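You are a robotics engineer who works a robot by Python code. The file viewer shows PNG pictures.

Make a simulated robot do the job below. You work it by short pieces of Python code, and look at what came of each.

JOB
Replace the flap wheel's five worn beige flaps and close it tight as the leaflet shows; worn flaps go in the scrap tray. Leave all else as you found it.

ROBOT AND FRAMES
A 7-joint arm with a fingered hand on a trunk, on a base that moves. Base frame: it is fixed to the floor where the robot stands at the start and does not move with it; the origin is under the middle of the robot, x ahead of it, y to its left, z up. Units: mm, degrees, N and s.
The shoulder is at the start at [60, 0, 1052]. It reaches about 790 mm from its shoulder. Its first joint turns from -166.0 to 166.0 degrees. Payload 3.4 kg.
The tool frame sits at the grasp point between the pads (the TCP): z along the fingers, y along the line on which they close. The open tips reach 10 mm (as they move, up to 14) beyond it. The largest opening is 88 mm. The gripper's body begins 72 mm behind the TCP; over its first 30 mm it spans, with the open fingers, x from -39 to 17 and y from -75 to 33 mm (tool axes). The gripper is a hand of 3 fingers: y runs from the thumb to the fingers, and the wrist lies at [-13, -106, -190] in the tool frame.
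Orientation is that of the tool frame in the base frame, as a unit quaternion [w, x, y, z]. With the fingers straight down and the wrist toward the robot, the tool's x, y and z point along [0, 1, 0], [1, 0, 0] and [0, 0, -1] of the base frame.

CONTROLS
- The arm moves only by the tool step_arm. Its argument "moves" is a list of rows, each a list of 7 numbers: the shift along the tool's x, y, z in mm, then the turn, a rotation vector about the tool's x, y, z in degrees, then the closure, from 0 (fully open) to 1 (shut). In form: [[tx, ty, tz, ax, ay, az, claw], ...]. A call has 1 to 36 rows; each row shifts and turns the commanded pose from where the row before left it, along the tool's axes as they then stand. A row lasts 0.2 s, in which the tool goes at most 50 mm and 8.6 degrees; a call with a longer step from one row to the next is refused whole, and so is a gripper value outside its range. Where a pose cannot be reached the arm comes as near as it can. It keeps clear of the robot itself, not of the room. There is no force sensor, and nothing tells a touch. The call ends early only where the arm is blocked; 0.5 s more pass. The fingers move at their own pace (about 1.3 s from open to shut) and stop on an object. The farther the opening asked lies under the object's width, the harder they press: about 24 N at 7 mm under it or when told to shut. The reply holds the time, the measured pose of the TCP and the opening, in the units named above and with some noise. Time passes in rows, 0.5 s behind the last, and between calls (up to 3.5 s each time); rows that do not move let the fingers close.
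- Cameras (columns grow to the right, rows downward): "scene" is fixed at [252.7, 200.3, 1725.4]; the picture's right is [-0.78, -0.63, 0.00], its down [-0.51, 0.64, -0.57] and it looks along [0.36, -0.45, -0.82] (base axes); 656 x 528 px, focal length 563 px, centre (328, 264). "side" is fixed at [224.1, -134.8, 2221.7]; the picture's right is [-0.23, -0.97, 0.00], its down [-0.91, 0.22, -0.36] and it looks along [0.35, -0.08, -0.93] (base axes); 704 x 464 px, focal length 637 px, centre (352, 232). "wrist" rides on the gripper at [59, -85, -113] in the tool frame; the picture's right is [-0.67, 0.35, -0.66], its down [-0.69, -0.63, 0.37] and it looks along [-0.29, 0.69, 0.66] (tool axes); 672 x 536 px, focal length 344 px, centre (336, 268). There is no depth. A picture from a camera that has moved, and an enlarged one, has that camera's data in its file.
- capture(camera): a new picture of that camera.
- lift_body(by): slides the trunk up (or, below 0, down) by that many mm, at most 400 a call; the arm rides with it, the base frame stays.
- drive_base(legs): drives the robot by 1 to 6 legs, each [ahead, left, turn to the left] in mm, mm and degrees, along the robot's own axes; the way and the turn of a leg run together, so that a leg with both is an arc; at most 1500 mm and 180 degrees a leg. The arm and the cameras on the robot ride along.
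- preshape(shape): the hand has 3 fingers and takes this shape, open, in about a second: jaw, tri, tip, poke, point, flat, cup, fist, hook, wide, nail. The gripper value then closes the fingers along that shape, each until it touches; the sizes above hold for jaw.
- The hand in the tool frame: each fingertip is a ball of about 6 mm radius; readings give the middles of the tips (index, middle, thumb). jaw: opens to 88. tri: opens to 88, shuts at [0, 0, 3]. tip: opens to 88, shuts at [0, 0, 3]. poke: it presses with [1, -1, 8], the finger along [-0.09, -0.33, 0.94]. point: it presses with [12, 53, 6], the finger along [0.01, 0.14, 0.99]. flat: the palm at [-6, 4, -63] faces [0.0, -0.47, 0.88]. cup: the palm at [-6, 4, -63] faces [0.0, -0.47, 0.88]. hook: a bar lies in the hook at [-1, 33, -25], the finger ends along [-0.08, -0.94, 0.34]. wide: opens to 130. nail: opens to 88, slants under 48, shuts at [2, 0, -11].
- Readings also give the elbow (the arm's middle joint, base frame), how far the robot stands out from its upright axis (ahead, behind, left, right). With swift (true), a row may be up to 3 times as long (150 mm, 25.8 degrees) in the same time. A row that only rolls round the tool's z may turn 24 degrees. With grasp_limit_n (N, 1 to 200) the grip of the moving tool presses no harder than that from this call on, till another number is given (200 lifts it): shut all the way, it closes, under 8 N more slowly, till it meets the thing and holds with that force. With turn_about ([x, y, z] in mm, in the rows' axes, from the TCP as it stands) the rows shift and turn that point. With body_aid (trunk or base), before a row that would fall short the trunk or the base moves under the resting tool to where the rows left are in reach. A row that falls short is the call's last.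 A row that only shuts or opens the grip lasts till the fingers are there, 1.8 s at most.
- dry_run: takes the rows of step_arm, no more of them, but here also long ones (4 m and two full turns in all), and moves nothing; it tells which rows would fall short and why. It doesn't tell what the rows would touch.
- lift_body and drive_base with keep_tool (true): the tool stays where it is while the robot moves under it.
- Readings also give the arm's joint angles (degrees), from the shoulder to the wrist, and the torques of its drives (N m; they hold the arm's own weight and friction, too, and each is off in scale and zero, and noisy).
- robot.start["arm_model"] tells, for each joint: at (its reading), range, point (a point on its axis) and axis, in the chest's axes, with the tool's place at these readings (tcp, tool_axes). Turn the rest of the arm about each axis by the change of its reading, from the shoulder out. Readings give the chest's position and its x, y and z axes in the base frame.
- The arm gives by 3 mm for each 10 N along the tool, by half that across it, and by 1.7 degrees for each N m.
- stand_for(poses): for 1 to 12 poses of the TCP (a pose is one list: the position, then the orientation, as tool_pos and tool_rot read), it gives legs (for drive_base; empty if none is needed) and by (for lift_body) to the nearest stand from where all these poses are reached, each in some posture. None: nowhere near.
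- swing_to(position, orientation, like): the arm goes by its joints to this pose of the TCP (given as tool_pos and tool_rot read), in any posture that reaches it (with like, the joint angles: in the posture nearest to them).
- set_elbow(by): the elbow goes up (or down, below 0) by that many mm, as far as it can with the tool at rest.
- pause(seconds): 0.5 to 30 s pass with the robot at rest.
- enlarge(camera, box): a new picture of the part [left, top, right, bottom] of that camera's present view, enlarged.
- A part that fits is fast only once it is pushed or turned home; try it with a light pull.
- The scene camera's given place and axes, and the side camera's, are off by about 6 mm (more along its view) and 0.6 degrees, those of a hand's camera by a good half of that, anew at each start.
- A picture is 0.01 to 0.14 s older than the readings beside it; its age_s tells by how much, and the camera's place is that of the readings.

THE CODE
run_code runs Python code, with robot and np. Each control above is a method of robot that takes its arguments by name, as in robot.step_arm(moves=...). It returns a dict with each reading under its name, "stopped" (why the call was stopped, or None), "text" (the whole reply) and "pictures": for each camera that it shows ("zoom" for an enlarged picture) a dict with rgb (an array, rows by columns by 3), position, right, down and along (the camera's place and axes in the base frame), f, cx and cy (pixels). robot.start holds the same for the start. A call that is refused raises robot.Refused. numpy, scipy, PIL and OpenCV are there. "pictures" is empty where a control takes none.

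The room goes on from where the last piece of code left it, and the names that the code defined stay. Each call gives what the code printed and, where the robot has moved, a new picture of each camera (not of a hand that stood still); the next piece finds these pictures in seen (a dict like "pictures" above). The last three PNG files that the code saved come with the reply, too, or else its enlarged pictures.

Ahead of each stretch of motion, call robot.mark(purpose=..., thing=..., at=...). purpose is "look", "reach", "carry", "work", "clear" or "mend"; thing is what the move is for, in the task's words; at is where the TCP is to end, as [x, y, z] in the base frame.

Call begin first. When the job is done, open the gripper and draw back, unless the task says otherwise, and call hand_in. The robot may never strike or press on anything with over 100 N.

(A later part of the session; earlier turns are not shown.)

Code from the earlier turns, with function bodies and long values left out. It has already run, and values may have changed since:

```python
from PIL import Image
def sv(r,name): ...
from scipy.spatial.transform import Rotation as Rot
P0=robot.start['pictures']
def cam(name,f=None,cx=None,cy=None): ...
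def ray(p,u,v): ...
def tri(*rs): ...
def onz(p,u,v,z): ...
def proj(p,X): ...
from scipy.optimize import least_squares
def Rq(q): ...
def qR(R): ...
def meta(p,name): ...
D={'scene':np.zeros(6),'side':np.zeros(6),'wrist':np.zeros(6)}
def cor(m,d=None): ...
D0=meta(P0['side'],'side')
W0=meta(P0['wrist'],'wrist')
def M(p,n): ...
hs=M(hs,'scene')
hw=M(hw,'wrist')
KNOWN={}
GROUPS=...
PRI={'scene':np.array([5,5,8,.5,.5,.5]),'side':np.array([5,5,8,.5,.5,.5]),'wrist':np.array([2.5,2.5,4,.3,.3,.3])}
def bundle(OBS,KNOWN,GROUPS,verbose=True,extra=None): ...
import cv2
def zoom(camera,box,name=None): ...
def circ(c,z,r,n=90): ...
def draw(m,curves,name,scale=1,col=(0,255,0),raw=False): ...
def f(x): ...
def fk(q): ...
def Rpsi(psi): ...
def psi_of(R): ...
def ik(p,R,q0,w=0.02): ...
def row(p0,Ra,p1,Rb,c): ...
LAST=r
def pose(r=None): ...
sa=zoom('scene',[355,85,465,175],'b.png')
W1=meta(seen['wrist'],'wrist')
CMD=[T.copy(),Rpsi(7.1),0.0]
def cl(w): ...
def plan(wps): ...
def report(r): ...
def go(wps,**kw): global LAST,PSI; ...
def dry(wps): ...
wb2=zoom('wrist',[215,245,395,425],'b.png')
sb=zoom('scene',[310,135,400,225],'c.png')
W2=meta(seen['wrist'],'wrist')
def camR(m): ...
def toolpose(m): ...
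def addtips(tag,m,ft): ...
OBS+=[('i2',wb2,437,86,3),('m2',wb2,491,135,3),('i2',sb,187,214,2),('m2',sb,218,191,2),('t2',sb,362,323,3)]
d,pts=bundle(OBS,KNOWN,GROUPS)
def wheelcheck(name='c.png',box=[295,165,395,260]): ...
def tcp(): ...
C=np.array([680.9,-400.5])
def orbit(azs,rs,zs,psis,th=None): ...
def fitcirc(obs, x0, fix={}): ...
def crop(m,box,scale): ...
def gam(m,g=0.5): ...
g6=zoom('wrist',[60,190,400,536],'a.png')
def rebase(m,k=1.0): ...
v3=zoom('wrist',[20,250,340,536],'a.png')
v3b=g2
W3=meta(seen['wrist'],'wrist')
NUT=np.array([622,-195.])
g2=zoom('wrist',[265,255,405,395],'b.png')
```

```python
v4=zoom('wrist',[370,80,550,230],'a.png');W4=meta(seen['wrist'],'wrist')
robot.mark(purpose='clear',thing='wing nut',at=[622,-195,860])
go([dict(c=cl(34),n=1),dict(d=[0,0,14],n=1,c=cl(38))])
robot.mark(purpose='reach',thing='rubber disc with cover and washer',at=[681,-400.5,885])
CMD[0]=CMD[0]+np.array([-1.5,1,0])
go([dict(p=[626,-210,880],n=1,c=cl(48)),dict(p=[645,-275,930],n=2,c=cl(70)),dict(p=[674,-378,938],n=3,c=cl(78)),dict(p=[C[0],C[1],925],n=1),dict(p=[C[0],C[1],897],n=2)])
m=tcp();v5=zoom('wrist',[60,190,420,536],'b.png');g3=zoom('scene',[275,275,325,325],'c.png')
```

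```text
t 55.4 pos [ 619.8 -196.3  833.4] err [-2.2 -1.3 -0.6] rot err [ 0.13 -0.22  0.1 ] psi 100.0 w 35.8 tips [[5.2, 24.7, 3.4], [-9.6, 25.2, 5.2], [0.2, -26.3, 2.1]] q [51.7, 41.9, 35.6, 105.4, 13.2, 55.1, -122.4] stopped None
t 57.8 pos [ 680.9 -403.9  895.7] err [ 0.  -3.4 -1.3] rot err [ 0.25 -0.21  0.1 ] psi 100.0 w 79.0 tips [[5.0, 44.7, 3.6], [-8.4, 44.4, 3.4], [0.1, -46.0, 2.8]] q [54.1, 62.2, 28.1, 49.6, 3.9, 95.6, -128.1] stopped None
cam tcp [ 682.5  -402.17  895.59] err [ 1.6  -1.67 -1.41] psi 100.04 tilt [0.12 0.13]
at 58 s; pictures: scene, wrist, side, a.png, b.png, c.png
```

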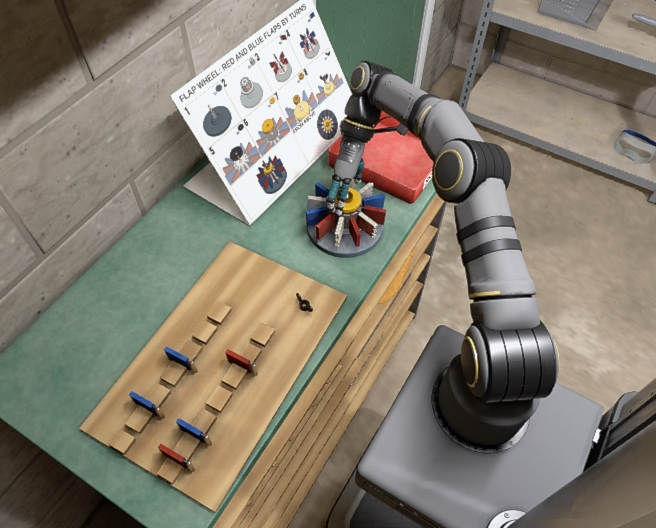

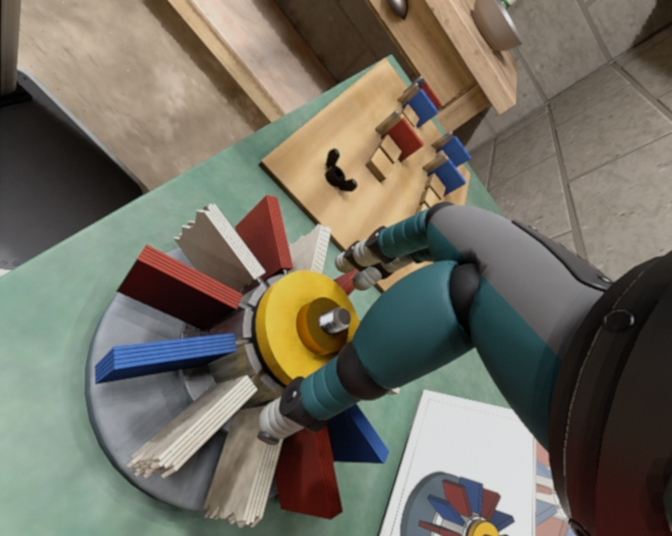

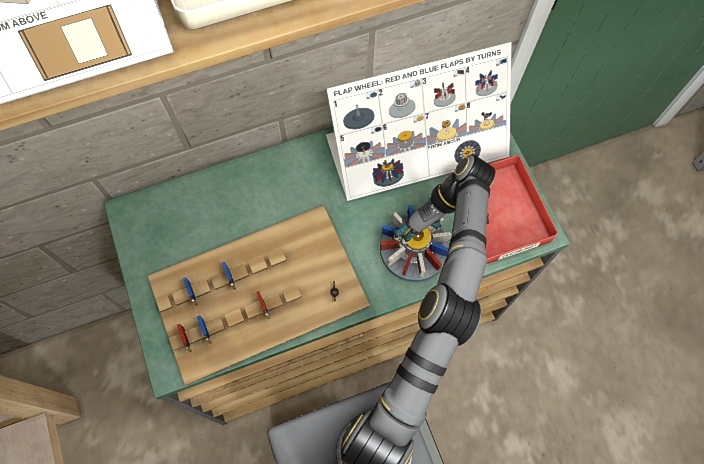

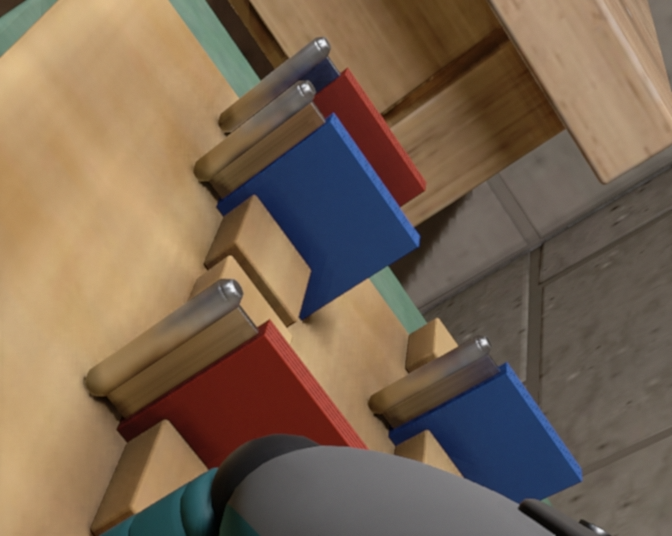

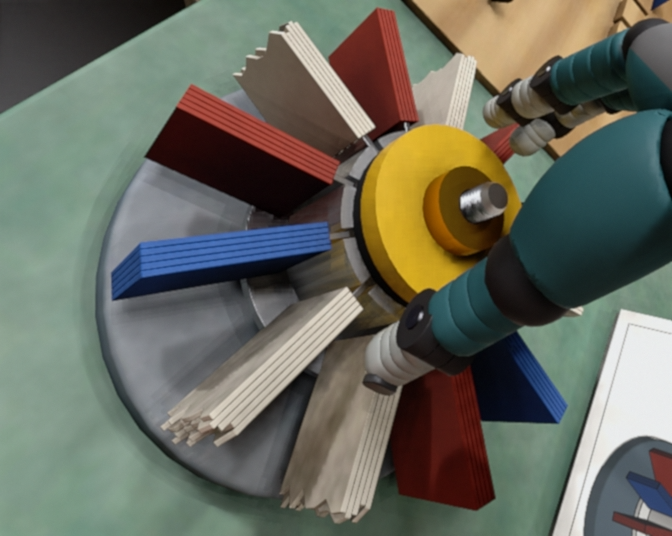

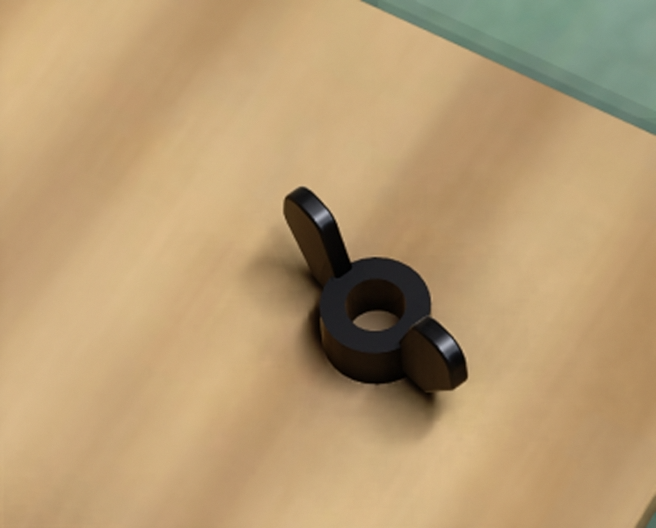

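```python
from scipy.sparse import lil_matrix
W5=meta(seen['wrist'],'wrist')
print(proj(cor(v4),[pts[n] for n in['R2','B3','R1','B2','B1','B3tip','R2tip','B2tip']]))
print(proj(cor(v5),[pts[n] for n in['spindle','bluetip','redtip','blue2','red2','red3']]))
def pid(m): return tuple(np.round(m['position'],1))
OB=[o for o in OBS if o[0] not in KNOWN]
OB+=[('spindle',v3,483,256,1.5),('bluetip',v3,566,483,2),('blue2',v3,86,318,2),('red2',v3,163,137,2),('red3',v3,411,27,2),('spindle',v3b,192,369,2),
('boardc1',W3,399,391,1.2),('boardc2',W3,233,216,1),('boardc2',W4,95,367,1),('R2',v4,322,45,1.5),('B3',v4,307,89,1.5),('R1',v4,232,290,1.5),('B2',v4,484,345,1.5),('B3tip',v4,416,238,2),('R2tip',v4,424,187,2),('B2tip',v4,580,476,2),
('spindle',v5,498,196,1.5),('blue2',v5,141,256,2),('red2',v5,190,90,2),('red3',v5,385,10,2),('bluetip',v5,563,414,2),('redtip',v5,487,505,2),('boardc2',W5,261,162,1),
('blue3',g6,122,230,2.5),('bluetip',g6,291,36,2),('redtip',g6,390,40,2),('red4',g6,153,408,2.5),('red3',g6,418,520,2)]
OB=[o for o in OB if o[0] not in('boardc4','tablec')]
# fingertip observations: (pose meta, tip in tool frame, cam meta, u, v, sigma)
f0=robot.start['fingertips'];f2=[[4.9,35.7,3.6],[-8.7,35.7,2.7],[0.3,-36.8,2.9]];f5=LAST['fingertips']
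FT=[(W0,f0[0],hs,69,290,4),(W0,f0[2],hs,362,451,4),(W0,f0[0],hw,324,143,4),(W0,f0[1],hw,353,177,4),(W1,f0[0],sa,90,338,3),(W1,f0[2],sa,394,453,3),
(W2,f2[0],wb2,437,86,4),(W2,f2[1],wb2,491,135,4),(W2,f2[0],sb,187,214,2.5),(W2,f2[1],sb,218,191,2.5),(W2,f2[2],sb,362,323,3)]
LAT={}
def latcam(m,l):
    # true pose of the wrist camera's nominal mount: tool shifted by l[:3], turned by l[3:] about the TCP
    T,R=toolpose(m);Q=Rot.from_rotvec(np.radians(l[3:])).as_matrix()
    o=dict(m);Rc=Q@camR(m);o.update(position=T+l[:3]+Q@(m['position']-T),right=Rc[:,0],down=Rc[:,1],along=Rc[:,2]);return o
def bundle2(OB,FT,GROUPS,extra=None):
    names=sorted({o[0] for o in OB});poses=sorted({pid(o[1]) for o in OB if o[1]['name']=='wrist'}|{pid(o[0]) for o in FT})
    X0=[pts[n] if n in pts else tri(*[ray(cor(o[1]),o[2],o[3]) for o in OB if o[0]==n])[0] for n in names]
    x0=np.concatenate([D['scene'],D['side'],D['wrist'],np.ravel(X0),np.zeros(6*len(poses))]);k0=18+3*len(names)
    def unpack(x):
        return {'scene':x[:6],'side':x[6:12],'wrist':x[12:18]},{n:x[18+3*i:21+3*i] for i,n in enumerate(names)},{p:x[k0+6*i:k0+6*i+6] for i,p in enumerate(poses)}
    def res(x):
        d,P,L=unpack(x);r=[];cache={}
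        def cc(m):
            if id(m) not in cache: cache[id(m)]=cor(latcam(m,L[pid(m)]) if m['name']=='wrist' else m,d[m['name']])
            return cache[id(m)]
        for n,m,u,v,s in OB: r+=list((proj(cc(m),P[n])-[u,v])/s)
        for pm,t,m,u,v,s in FT:
            T,R=toolpose(latcam(pm,L[pid(pm)]));r+=list((proj(cc(m),T+R@np.array(t))-[u,v])/s)
        for g,s in GROUPS:
            z=np.array([P[n][2] for n in g]);r+=list((z-z.mean())/s)
        for k in d: r+=list(d[k]/PRI[k])
        for p in poses: r+=list(L[p]/[.8,.8,.8,.12,.12,.12])
        if extra: r+=list(extra(P))
        return np.array(r)
    sol=least_squares(res,x0,loss='soft_l1',f_scale=2,max_nfev=25)
    d,P,L=unpack(sol.x);r=res(sol.x)
    print('cost',sol.cost,[(o[0],o[1]['name'],np.round(r[2*i:2*i+2]*o[4],1).tolist()) for i,o in enumerate(OB) if np.abs(r[2*i:2*i+2]).max()>1.3]);print(r[2*len(OB):2*len(OB)+2*len(FT)])
    print(d);return d,P,L
PRI['wrist']=np.array([2.5,2.5,6,.3,.3,.3]);PRI['side'][2]=10;PRI['scene'][2]=10
d,P,L=bundle2(OB,FT,GROUPS)
D.update(d);pts.update(P)
for n,x in P.items(): print(n,x)
for p,l in L.items(): print(np.array(p),l)
s=least_squares(f,[682,-405,885,878,873,893,905,905,28,32,12,9,4]);print(s.x)
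print(toolpose(latcam(W5,L[pid(W5)]))[0])
```

```text
[[322.3   41.84]
 [304.61  85.76]
 [227.48 289.15]
 [482.8  341.91]
 [476.49 503.09]
 [412.94 242.78]
 [421.05 186.91]
 [575.79 477.09]]
[[495.7  192.36]
 [561.54 410.08]
 [483.39 500.1 ]
 [136.36 251.49]
 [179.88  88.47]
 [385.49   2.14]]
cost 31.684714718281317 [('leaf1', 'side', [1.4, 0.2]), ('B3tip', 'wrist', [0.2, 2.7]), ('red2', 'wrist', [-2.6, 0.7])]
[ 0.51 -0.42 -0.33 -0.51  0.4   0.52 -0.36 -0.5  -0.04 -0.16  0.03 -0.09  0.22  0.14 -0.24 -0.03  0.74  0.46 -0.13  0.24  0.35 -0.17]
{'scene': array([ 0.49,  0.49, -0.96, -0.23,  0.3 , -0.22]), 'side': array([ 2.11, -2.23,  7.51,  0.27,  0.13, -0.13]), 'wrist': array([  0.29,   1.07, -10.11,   0.22,   0.01,  -0.04])}
B1 [680.58  24.64 848.61]
B1tip [735.96  34.45 848.73]
B2 [664.68 114.92 848.25]
B2tip [719.57 124.97 848.8 ]
B3 [571.07  98.01 848.49]
B3tip [625.69 107.6  849.25]
R1 [596.04 -37.66 848.32]
R1tip [651.02 -27.96 848.65]
R2 [562.92 143.07 848.34]
R2tip [617.92 153.12 848.95]
blue2 [ 634.58 -466.87  875.41]
blue3 [ 727.48 -332.8   875.72]
bluetip [ 762.23 -406.64  875.35]
boardc1 [ 834.33 -218.03  809.06]
boardc2 [ 573.07 -266.07  808.64]
boardc3 [756.57 214.2  808.75]
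leaf1 [ 987.74 -269.91 1065.4 ]
leaf2 [ 837.79 -277.03  806.11]
red2 [ 607.42 -434.    876.25]
red3 [ 614.18 -353.31  875.02]
red4 [ 687.96 -318.97  876.05]
redtip [ 748.31 -446.31  875.19]
spindle [ 681.55 -400.23  908.46]
[ 287.1 -222.1 1151.5] [-0.19  0.26 -0.37 -0.02  0.01  0.01]
[ 514.4 -387.3 1150.6] [-0.03 -0.35 -0.27 -0.02 -0.02 -0.06]
[ 576.7 -287.1  933.8] [ 0.58 -0.21 -0.26 -0.03  0.02  0.02]
[ 602.2 -333.2 1058.3] [ 0.85 -0.14  0.14 -0.01  0.    0.02]
[ 636.  -477.8 1066.8] [-0.76  0.09  0.38 -0.01  0.02  0.01]
[ 639.  -496.4 1008.3] [-0.59  0.07  0.34  0.06  0.02  0.02]
[ 707.3 -303.1 1028.9] [0.13 0.35 0.07 0.   0.01 0.01]
[ 681.62 -400.52  889.71  881.77  876.41  897.38  908.51  908.32   29.42   32.64   12.82    9.67    3.96]
[ 681.92 -402.09  895.94]
at 58 s; pictures: none, as the robot has not moved
```

```python
C=np.array([681.6,-400.4])
def setcmd(T): CMD[0]=np.array(T,float).copy()
setcmd([681.9,-402.1,895.9])
go([dict(p=[C[0],C[1],888],n=1,c=cl(72)),dict(p=[C[0],C[1],884.4],n=1,c=cl(68)),dict(n=1,c=1.0)],grasp_limit_n=12)
tcp();g1=zoom('wrist',[225,235,405,435],'a.png');g3=zoom('scene',[318,170,373,225],'b.png')
```

```text
t 60.1 pos [ 681.5 -403.3  885.9] err [-0.1 -2.9  1.5] rot err [ 0.25 -0.21  0.1 ] psi 100.0 w 56.2 tips [[5.4, 35.4, 5.8], [-10.2, 32.8, 1.8], [-0.4, -28.9, 4.1]] q [54.2, 62.8, 28.0, 50.6, 3.8, 94.1, -128.5] stopped None
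cam tcp [ 682.22 -401.69  885.12] err [ 0.62 -1.29  0.72] psi 99.97 tilt [0.11 0.14]
at 60 s; pictures: scene, wrist, side, a.png, b.png
```

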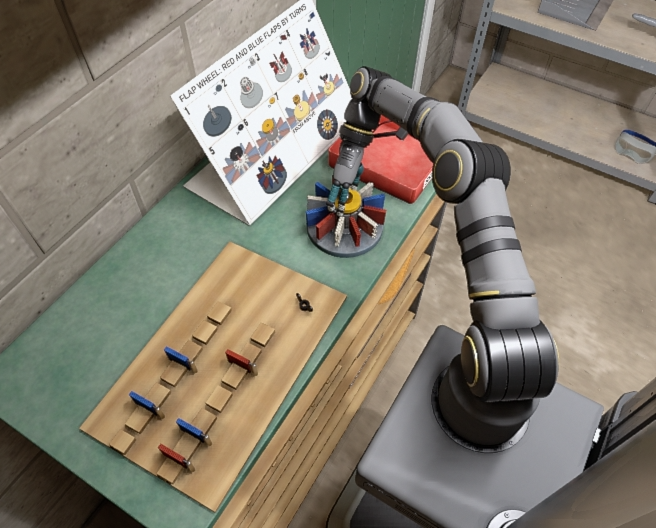

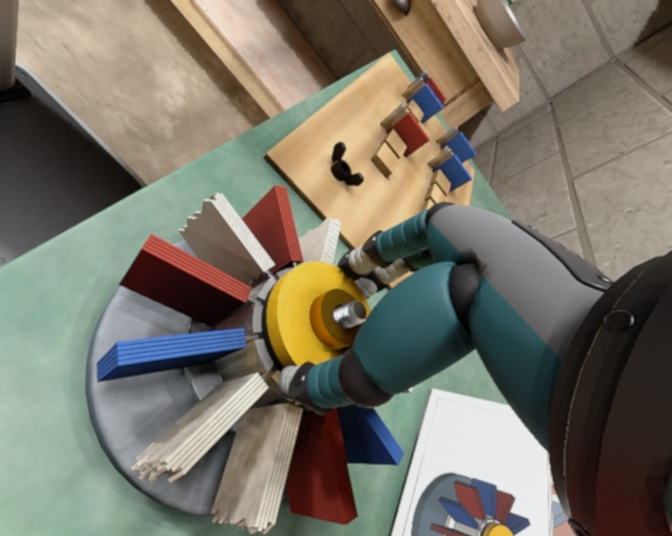

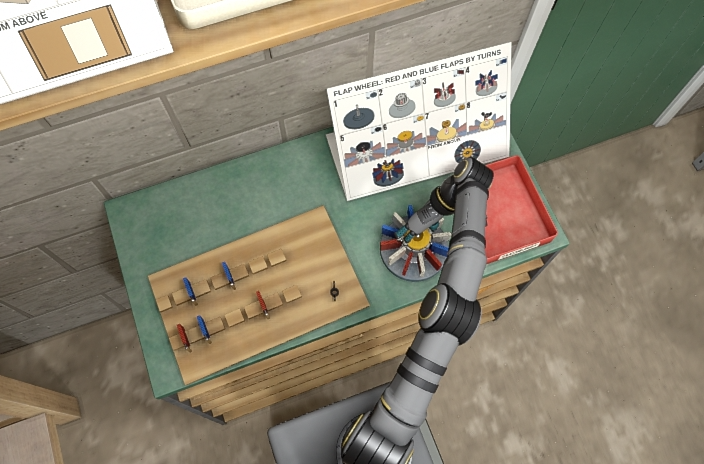

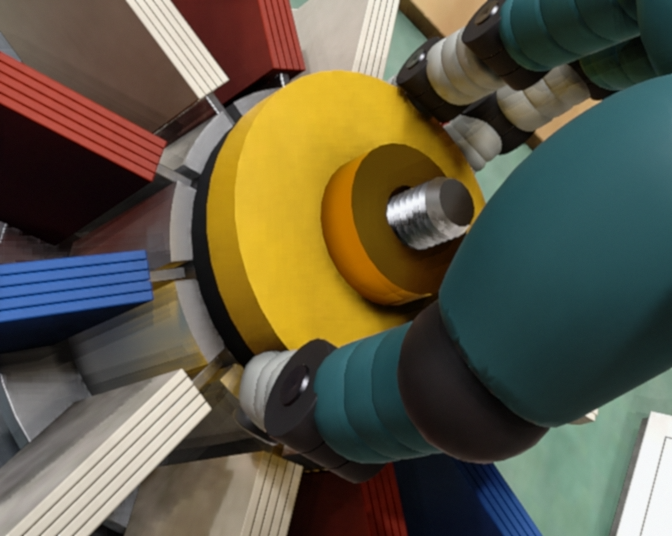

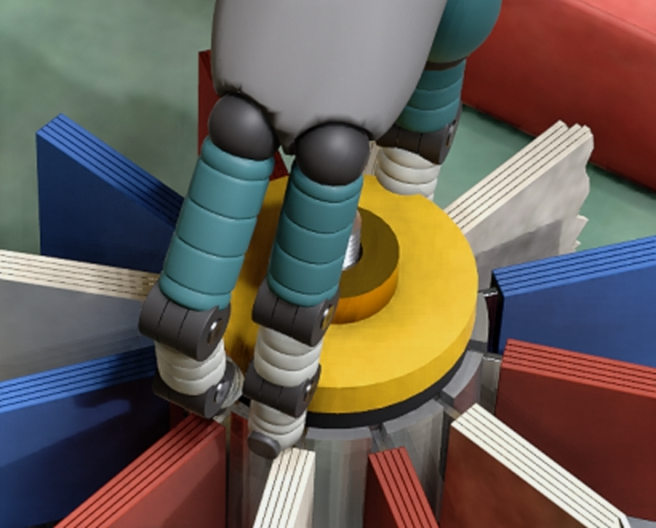

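```python
robot.mark(purpose='carry',thing='rubber disc with cover and washer',at=[740,-178,817])
go([dict(d=[0,0,9],n=2)])
tcp();g1=zoom('wrist',[225,235,405,435],'a.png');g3=zoom('scene',[318,170,373,225],'b.png')
```

```text
t 60.9 pos [ 682.  -403.   892.5] err [ 0.4 -2.6 -0.9] rot err [ 0.13 -0.22  0.1 ] psi 100.0 w 55.6 tips [[5.4, 35.0, 6.0], [-10.2, 32.8, 1.8], [-1.0, -29.2, 1.4]] q [54.3, 61.8, 28.1, 50.9, 4.0, 94.5, -128.2] stopped None
cam tcp [ 681.55 -401.49  892.82] err [-0.05 -1.09 -0.58] psi 99.89 tilt [0.11 0.02]
at 61 s; pictures: scene, wrist, side, a.png, b.png
```

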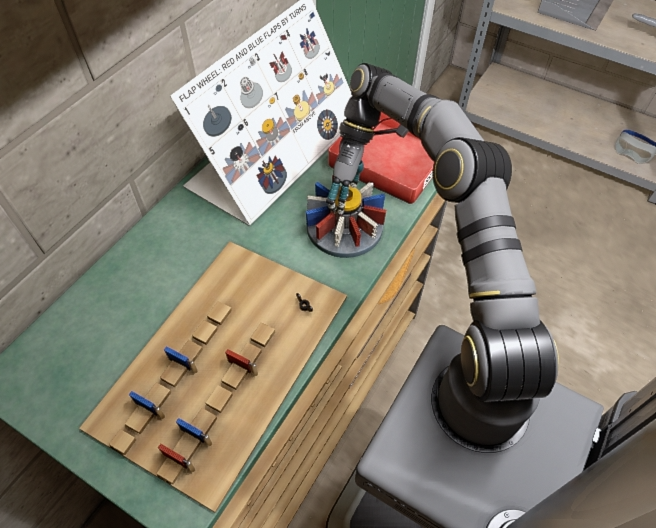

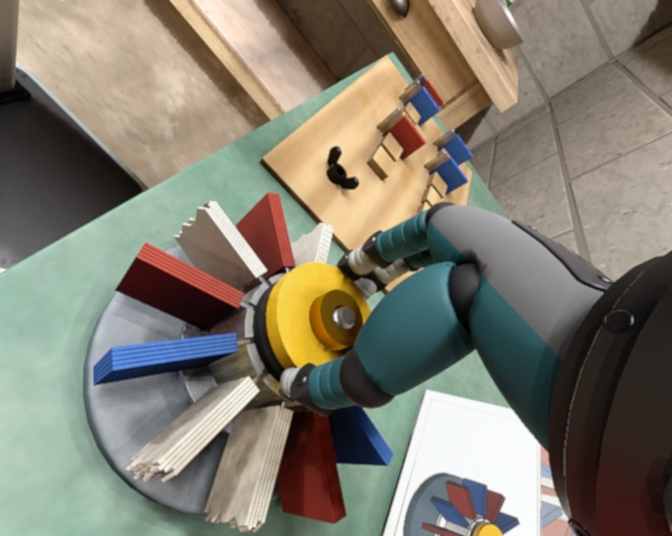

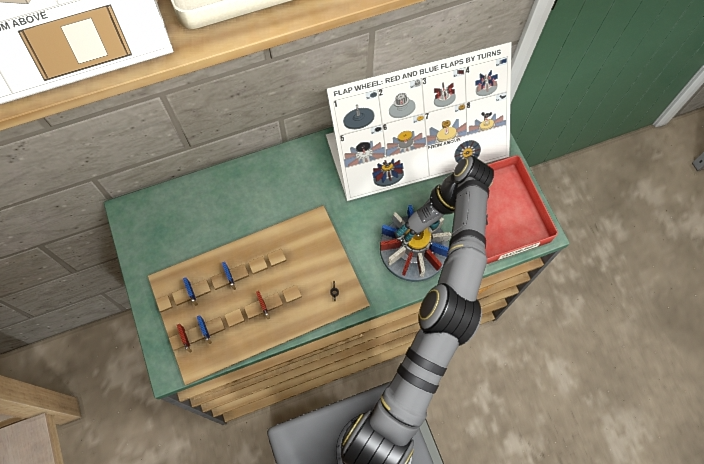

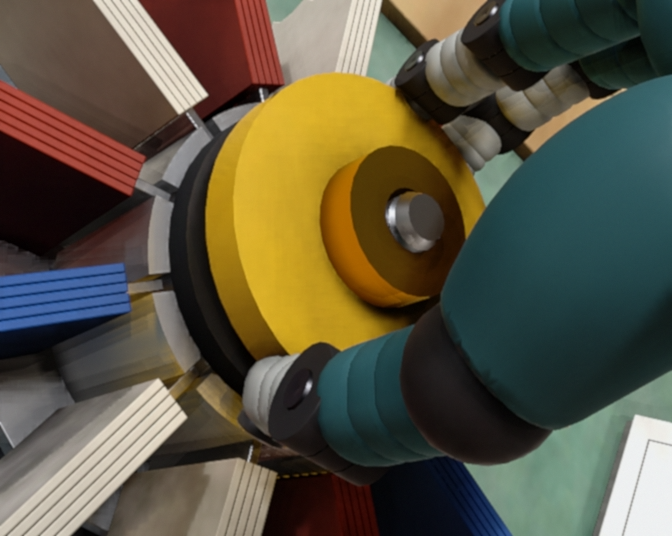

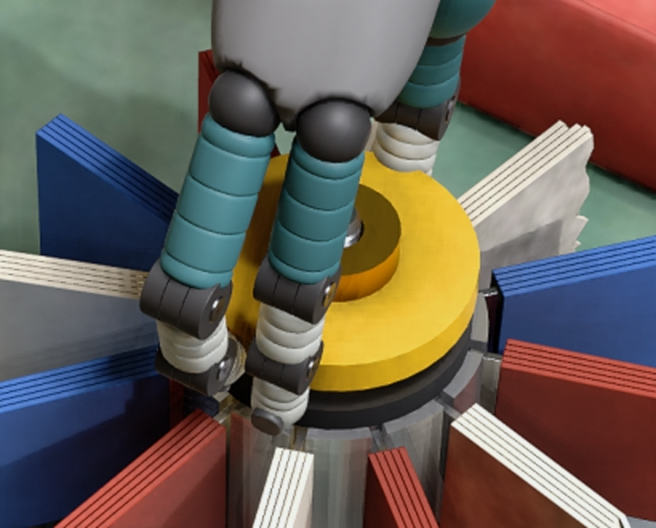

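```python
k1=zoom('scene',[195,292,285,357],'a.png');k2=zoom('side',[240,242,320,312],'b.png')
```

```text
at 61 s; pictures: a.png, b.png
```

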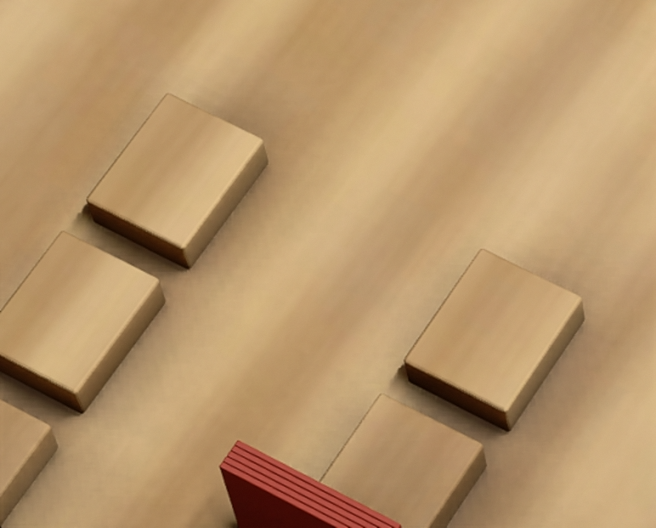

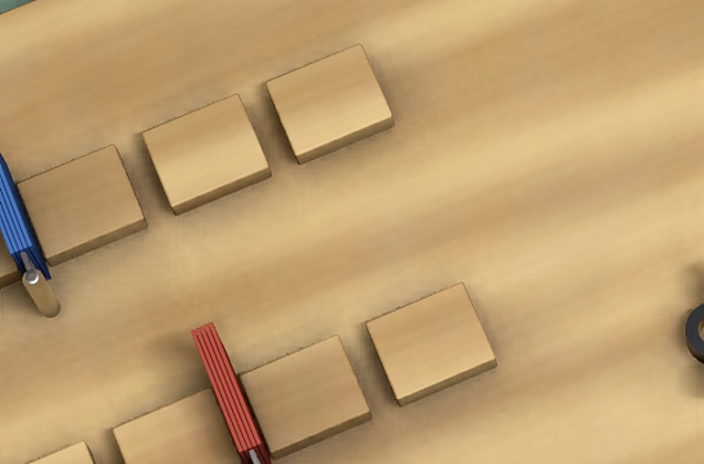

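```python
bl={'far':[((168,93),(361,43)),((263,140),(392,114)),((186,249),(296,153)),((88,202),(266,82))],
'near':[((482,249),(463,282)),((582,298),(495,356)),((509,414),(397,397)),((406,362),(366,322))]}
BL={}
for n,l in bl.items():
    X=[tri(ray(cor(k1),*a),ray(cor(k2),*b)) for a,b in l]
    for x in X: print(n,*x)
    BL[n]=np.mean([x[0] for x in X],0);print(BL[n])
# where the cover sits in the hand
T,R=toolpose(g1)
x,e=fitcirc([(g1,[(234,205),(335,73),(275,103),(250,285),(285,350),(440,127),(485,205)])],[681,-400,897,29.4],{3:29.4});print(x,e,R.T@(x[:3]-T))
x,e=fitcirc([(g3,[(479,265),(340,368),(430,340),(440,190)])],[681,-400,897,29.4],{3:29.4,0:681.6});print(x,e)
print(onz(cor(g1),424,217,908.4))
```

```text
far [748.16 -98.22 819.98] [0.13, 0.13]
far [ 719.93 -103.67  819.39] [0.33, 0.33]
far [713.14 -68.68 819.56] [0.8, 0.8]
far [742.03 -63.17 818.49] [0.34, 0.34]
[730.81 -83.44 819.35]
near [ 654.63 -115.32  820.03] [0.15, 0.15]
near [ 626.18 -120.69  820.02] [0.41, 0.41]
near [619.33 -85.57 819.9 ] [0.97, 0.97]
near [648.22 -80.31 819.65] [0.47, 0.47]
[ 637.09 -100.47  819.9 ]
[ 680.95 -399.68  896.83   29.4 ] 0.42 [ 0.27  1.88 -4.  ]
[ 681.6  -400.08  894.92   29.4 ] 0.37
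[ 680.93 -400.54  908.4 ]
at 61 s; pictures: none, as the robot has not moved
```

```python
setcmd([681.7,-401.7,892.7])
P_cov=np.array([730.8,-83.4])
tg=P_cov-(Rpsi(10)@np.array([0.3,1.5,0]))[:2]
robot.mark(purpose='carry',thing='cover with washer',at=[tg[0],tg[1],824])
go([dict(p=[681.6,-401.4,918],n=3),dict(p=[682,-399,936],n=1),dict(p=[686,-378,942],psi=96,n=1),dict(p=[724,-130,900],psi=22,v=30),dict(p=[tg[0],tg[1]-6,868],psi=12,n=2),dict(p=[tg[0],tg[1],843],psi=10,n=2),dict(p=[tg[0],tg[1],828],n=2)])
tcp();g1=zoom('wrist',[225,235,405,435],'a.png');g3=zoom('scene',[185,275,255,345],'b.png');g4=zoom('side',[400,218,440,258],'c.png')
```

```text
t 66.4 pos [727.7 -82.3 830.3] err [-1.67  1.66  2.3 ] rot err [-0.09  0.07 -0.02] psi 10.0 w 0.0 tips [[4.5, 1.9, 2.5], [-8.1, 2.0, 2.4], [-0.4, -3.8, 2.2]] q [-7.6, 31.9, -2.3, 112.8, 25.0, -1.6, -22.0] stopped None
cam tcp [729.41 -80.75 832.38] err [0.03 3.2  4.38] psi 9.9 tilt [-0.09 -0.02]
at 67 s; pictures: scene, wrist, side, a.png, b.png, c.png
```

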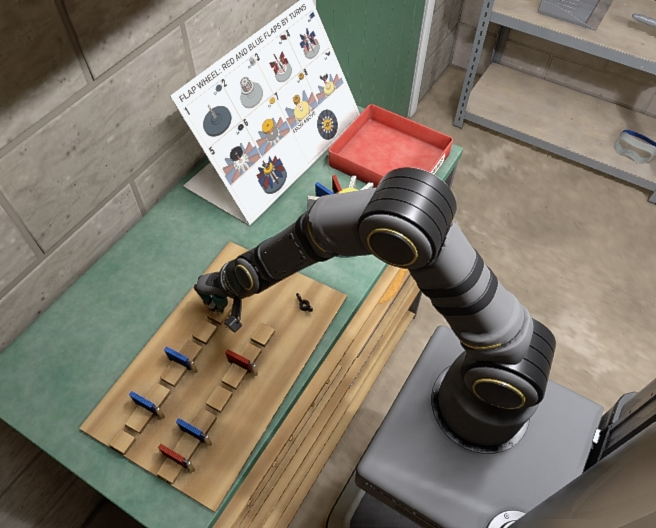

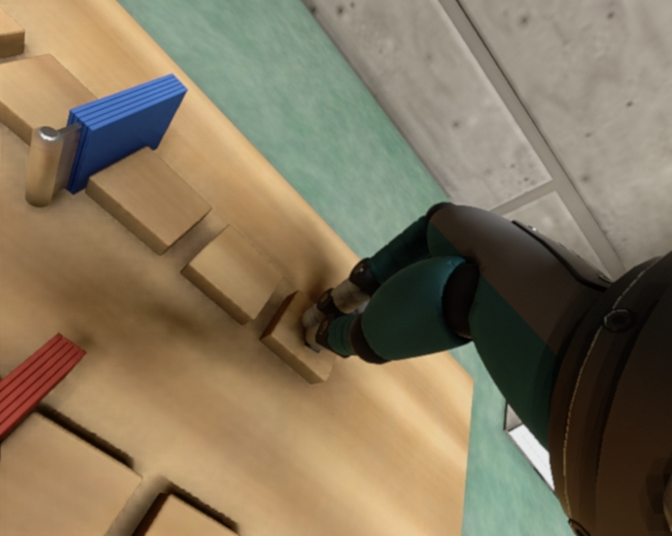

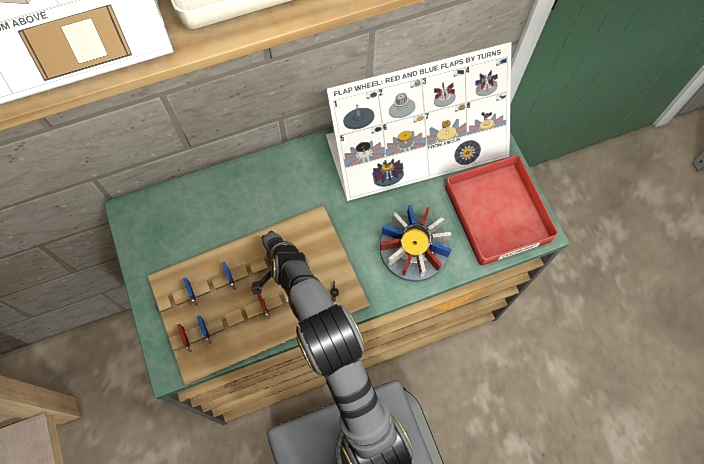

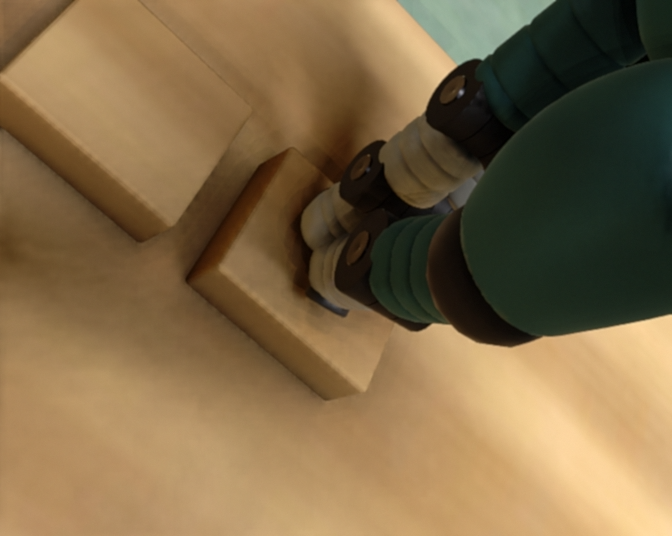

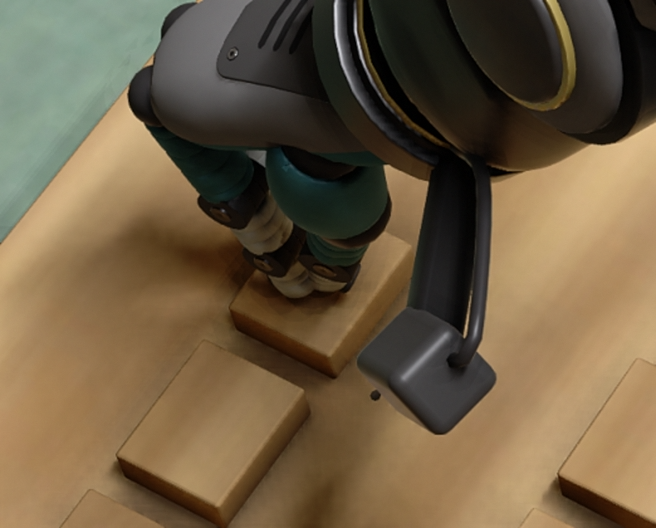

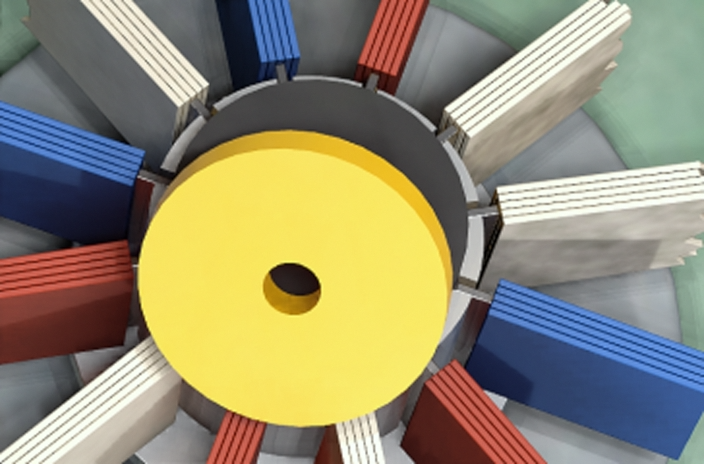

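```python
k1=zoom('side',[365,190,465,295],'a.png');k2=zoom('side',[300,160,580,370],'b.png');k3=zoom('scene',[280,150,480,420],'c.png')
print(LAST['text'])
```

```text
time: 66.4
tool_pos: [727.7, -82.3, 830.3]
tool_rot: [0.0, 0.643, 0.766, -0.001]
grip_width: 0.0
shape: jaw
fingertips: [[4.5, 1.9, 2.5], [-8.1, 2.0, 2.4], [-0.4, -3.8, 2.2]]
joint angles: [-7.6, 31.9, -2.3, 112.8, 25.0, -1.6, -22.0]
joint torques: [0.12, -11.1, -0.71, -3.38, -0.05, -0.47, -0.01]
elbow: [426.8, -153.9, 1253.1]
joints allow a turn about the tool's z of: [150.0, -140.0]
trunk travel left (down, up): [-525.0, 65.0]
robot x, y, heading: [202.7, -203.0, 7.0]
stands out: [574.0, 279.0, 276.0, 281.0]
chest position: [202.1, -202.6, 1050.9]
chest axes: [[0.9923, 0.1241, 0.0001], [-0.1241, 0.9923, -0.0006], [-0.0002, 0.0006, 1.0]]
at 70 s; pictures: a.png, b.png, c.png
```

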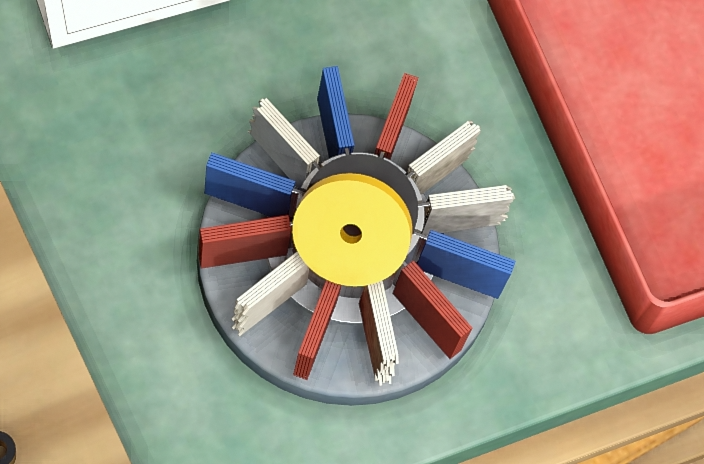

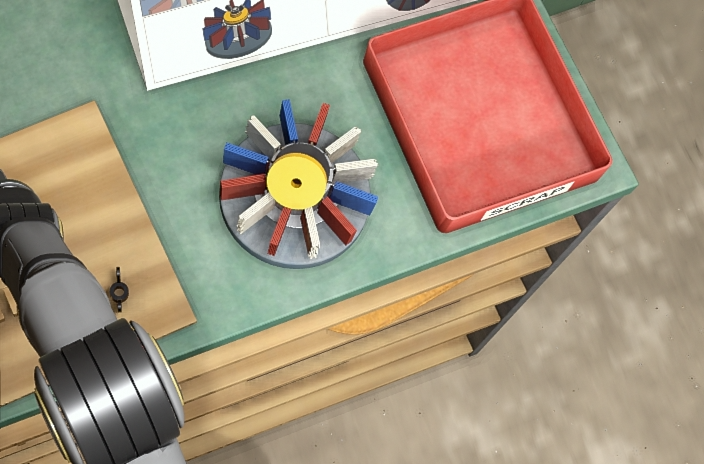

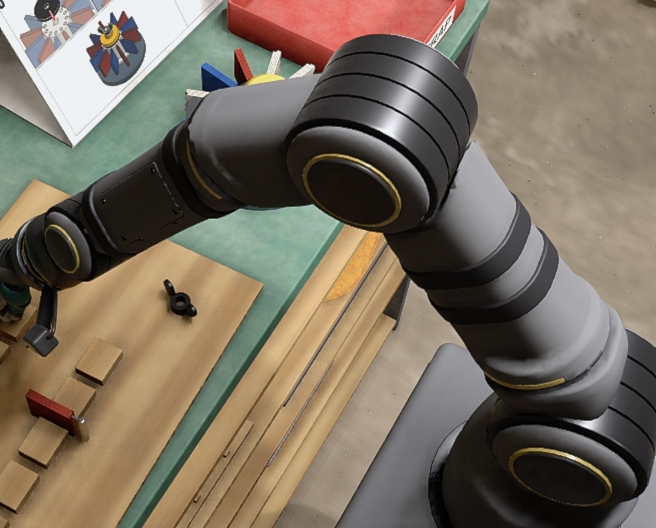

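```python
Snow=robot.capture(camera='scene')['pictures']['scene']['rgb'];Dnow=robot.capture(camera='side')['pictures']['side']['rgb']
for n,a,b in[('a.png',Snow,P0['scene']['rgb']),('b.png',Dnow,P0['side']['rgb'])]:
    d_=np.abs(cv2.GaussianBlur(a,(3,3),0).astype(int)-cv2.GaussianBlur(b,(3,3),0).astype(int)).max(2)
    im=cv2.resize(np.where((d_>28)[...,None],a,a//4).astype(np.uint8),None,fx=2,fy=2,interpolation=cv2.INTER_CUBIC)
    Image.fromarray(im).save(n)
k1=zoom('side',[396,222,436,262],'c.png')
```

```text
at 74 s; pictures: a.png, b.png, c.png
```

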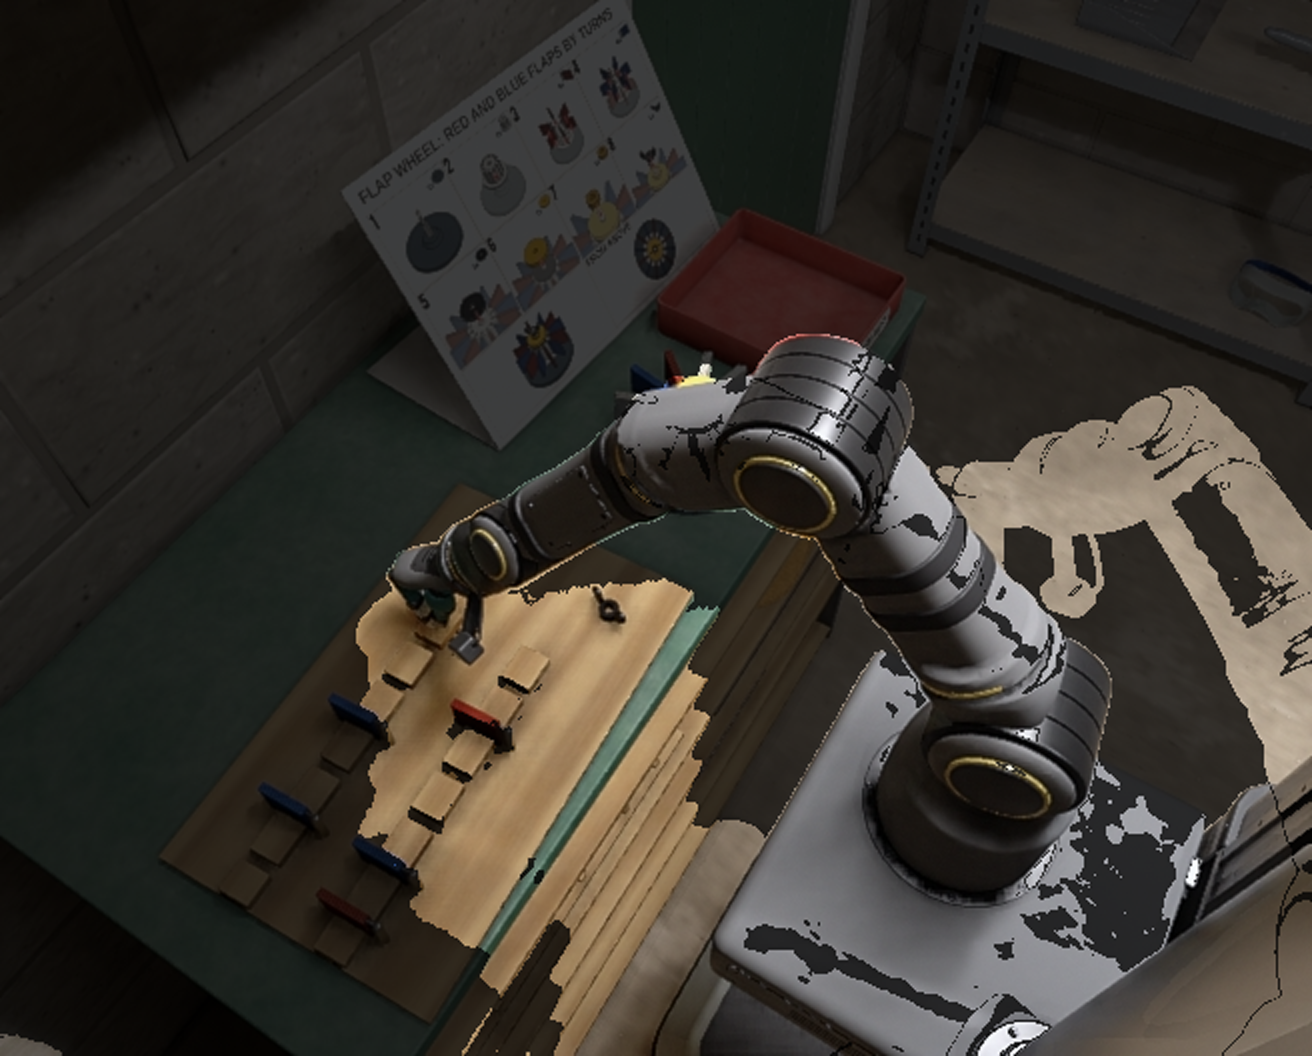

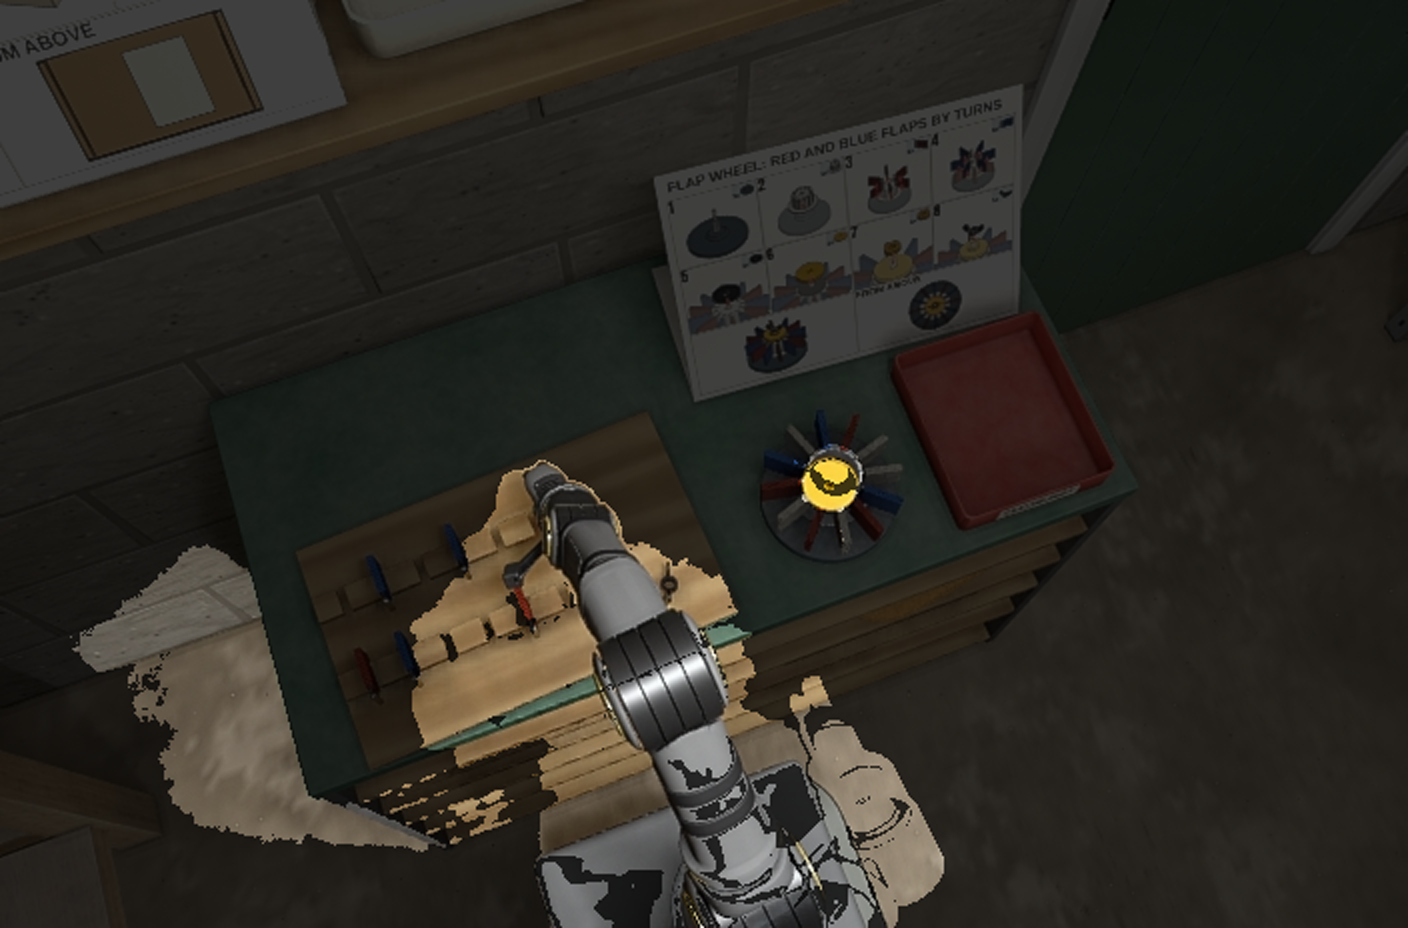

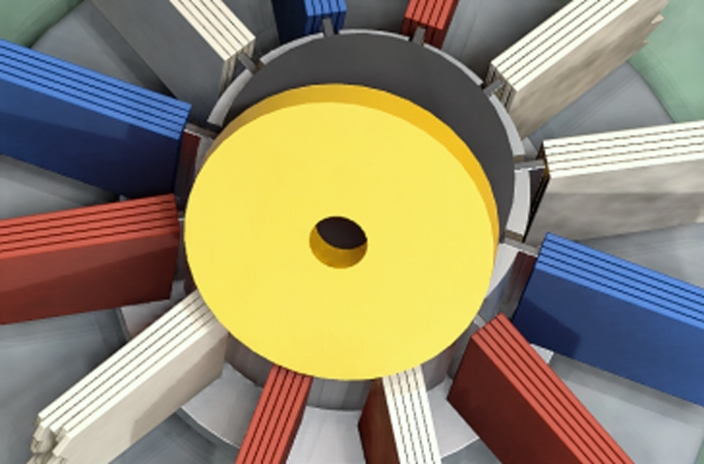

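```python
k1=zoom('side',[330,280,560,464],'a.png');k2=zoom('scene',[330,200,560,440],'b.png');k3=zoom('side',[130,300,380,464],'c.png')
```

```text
at 76 s; pictures: a.png, b.png, c.png
```

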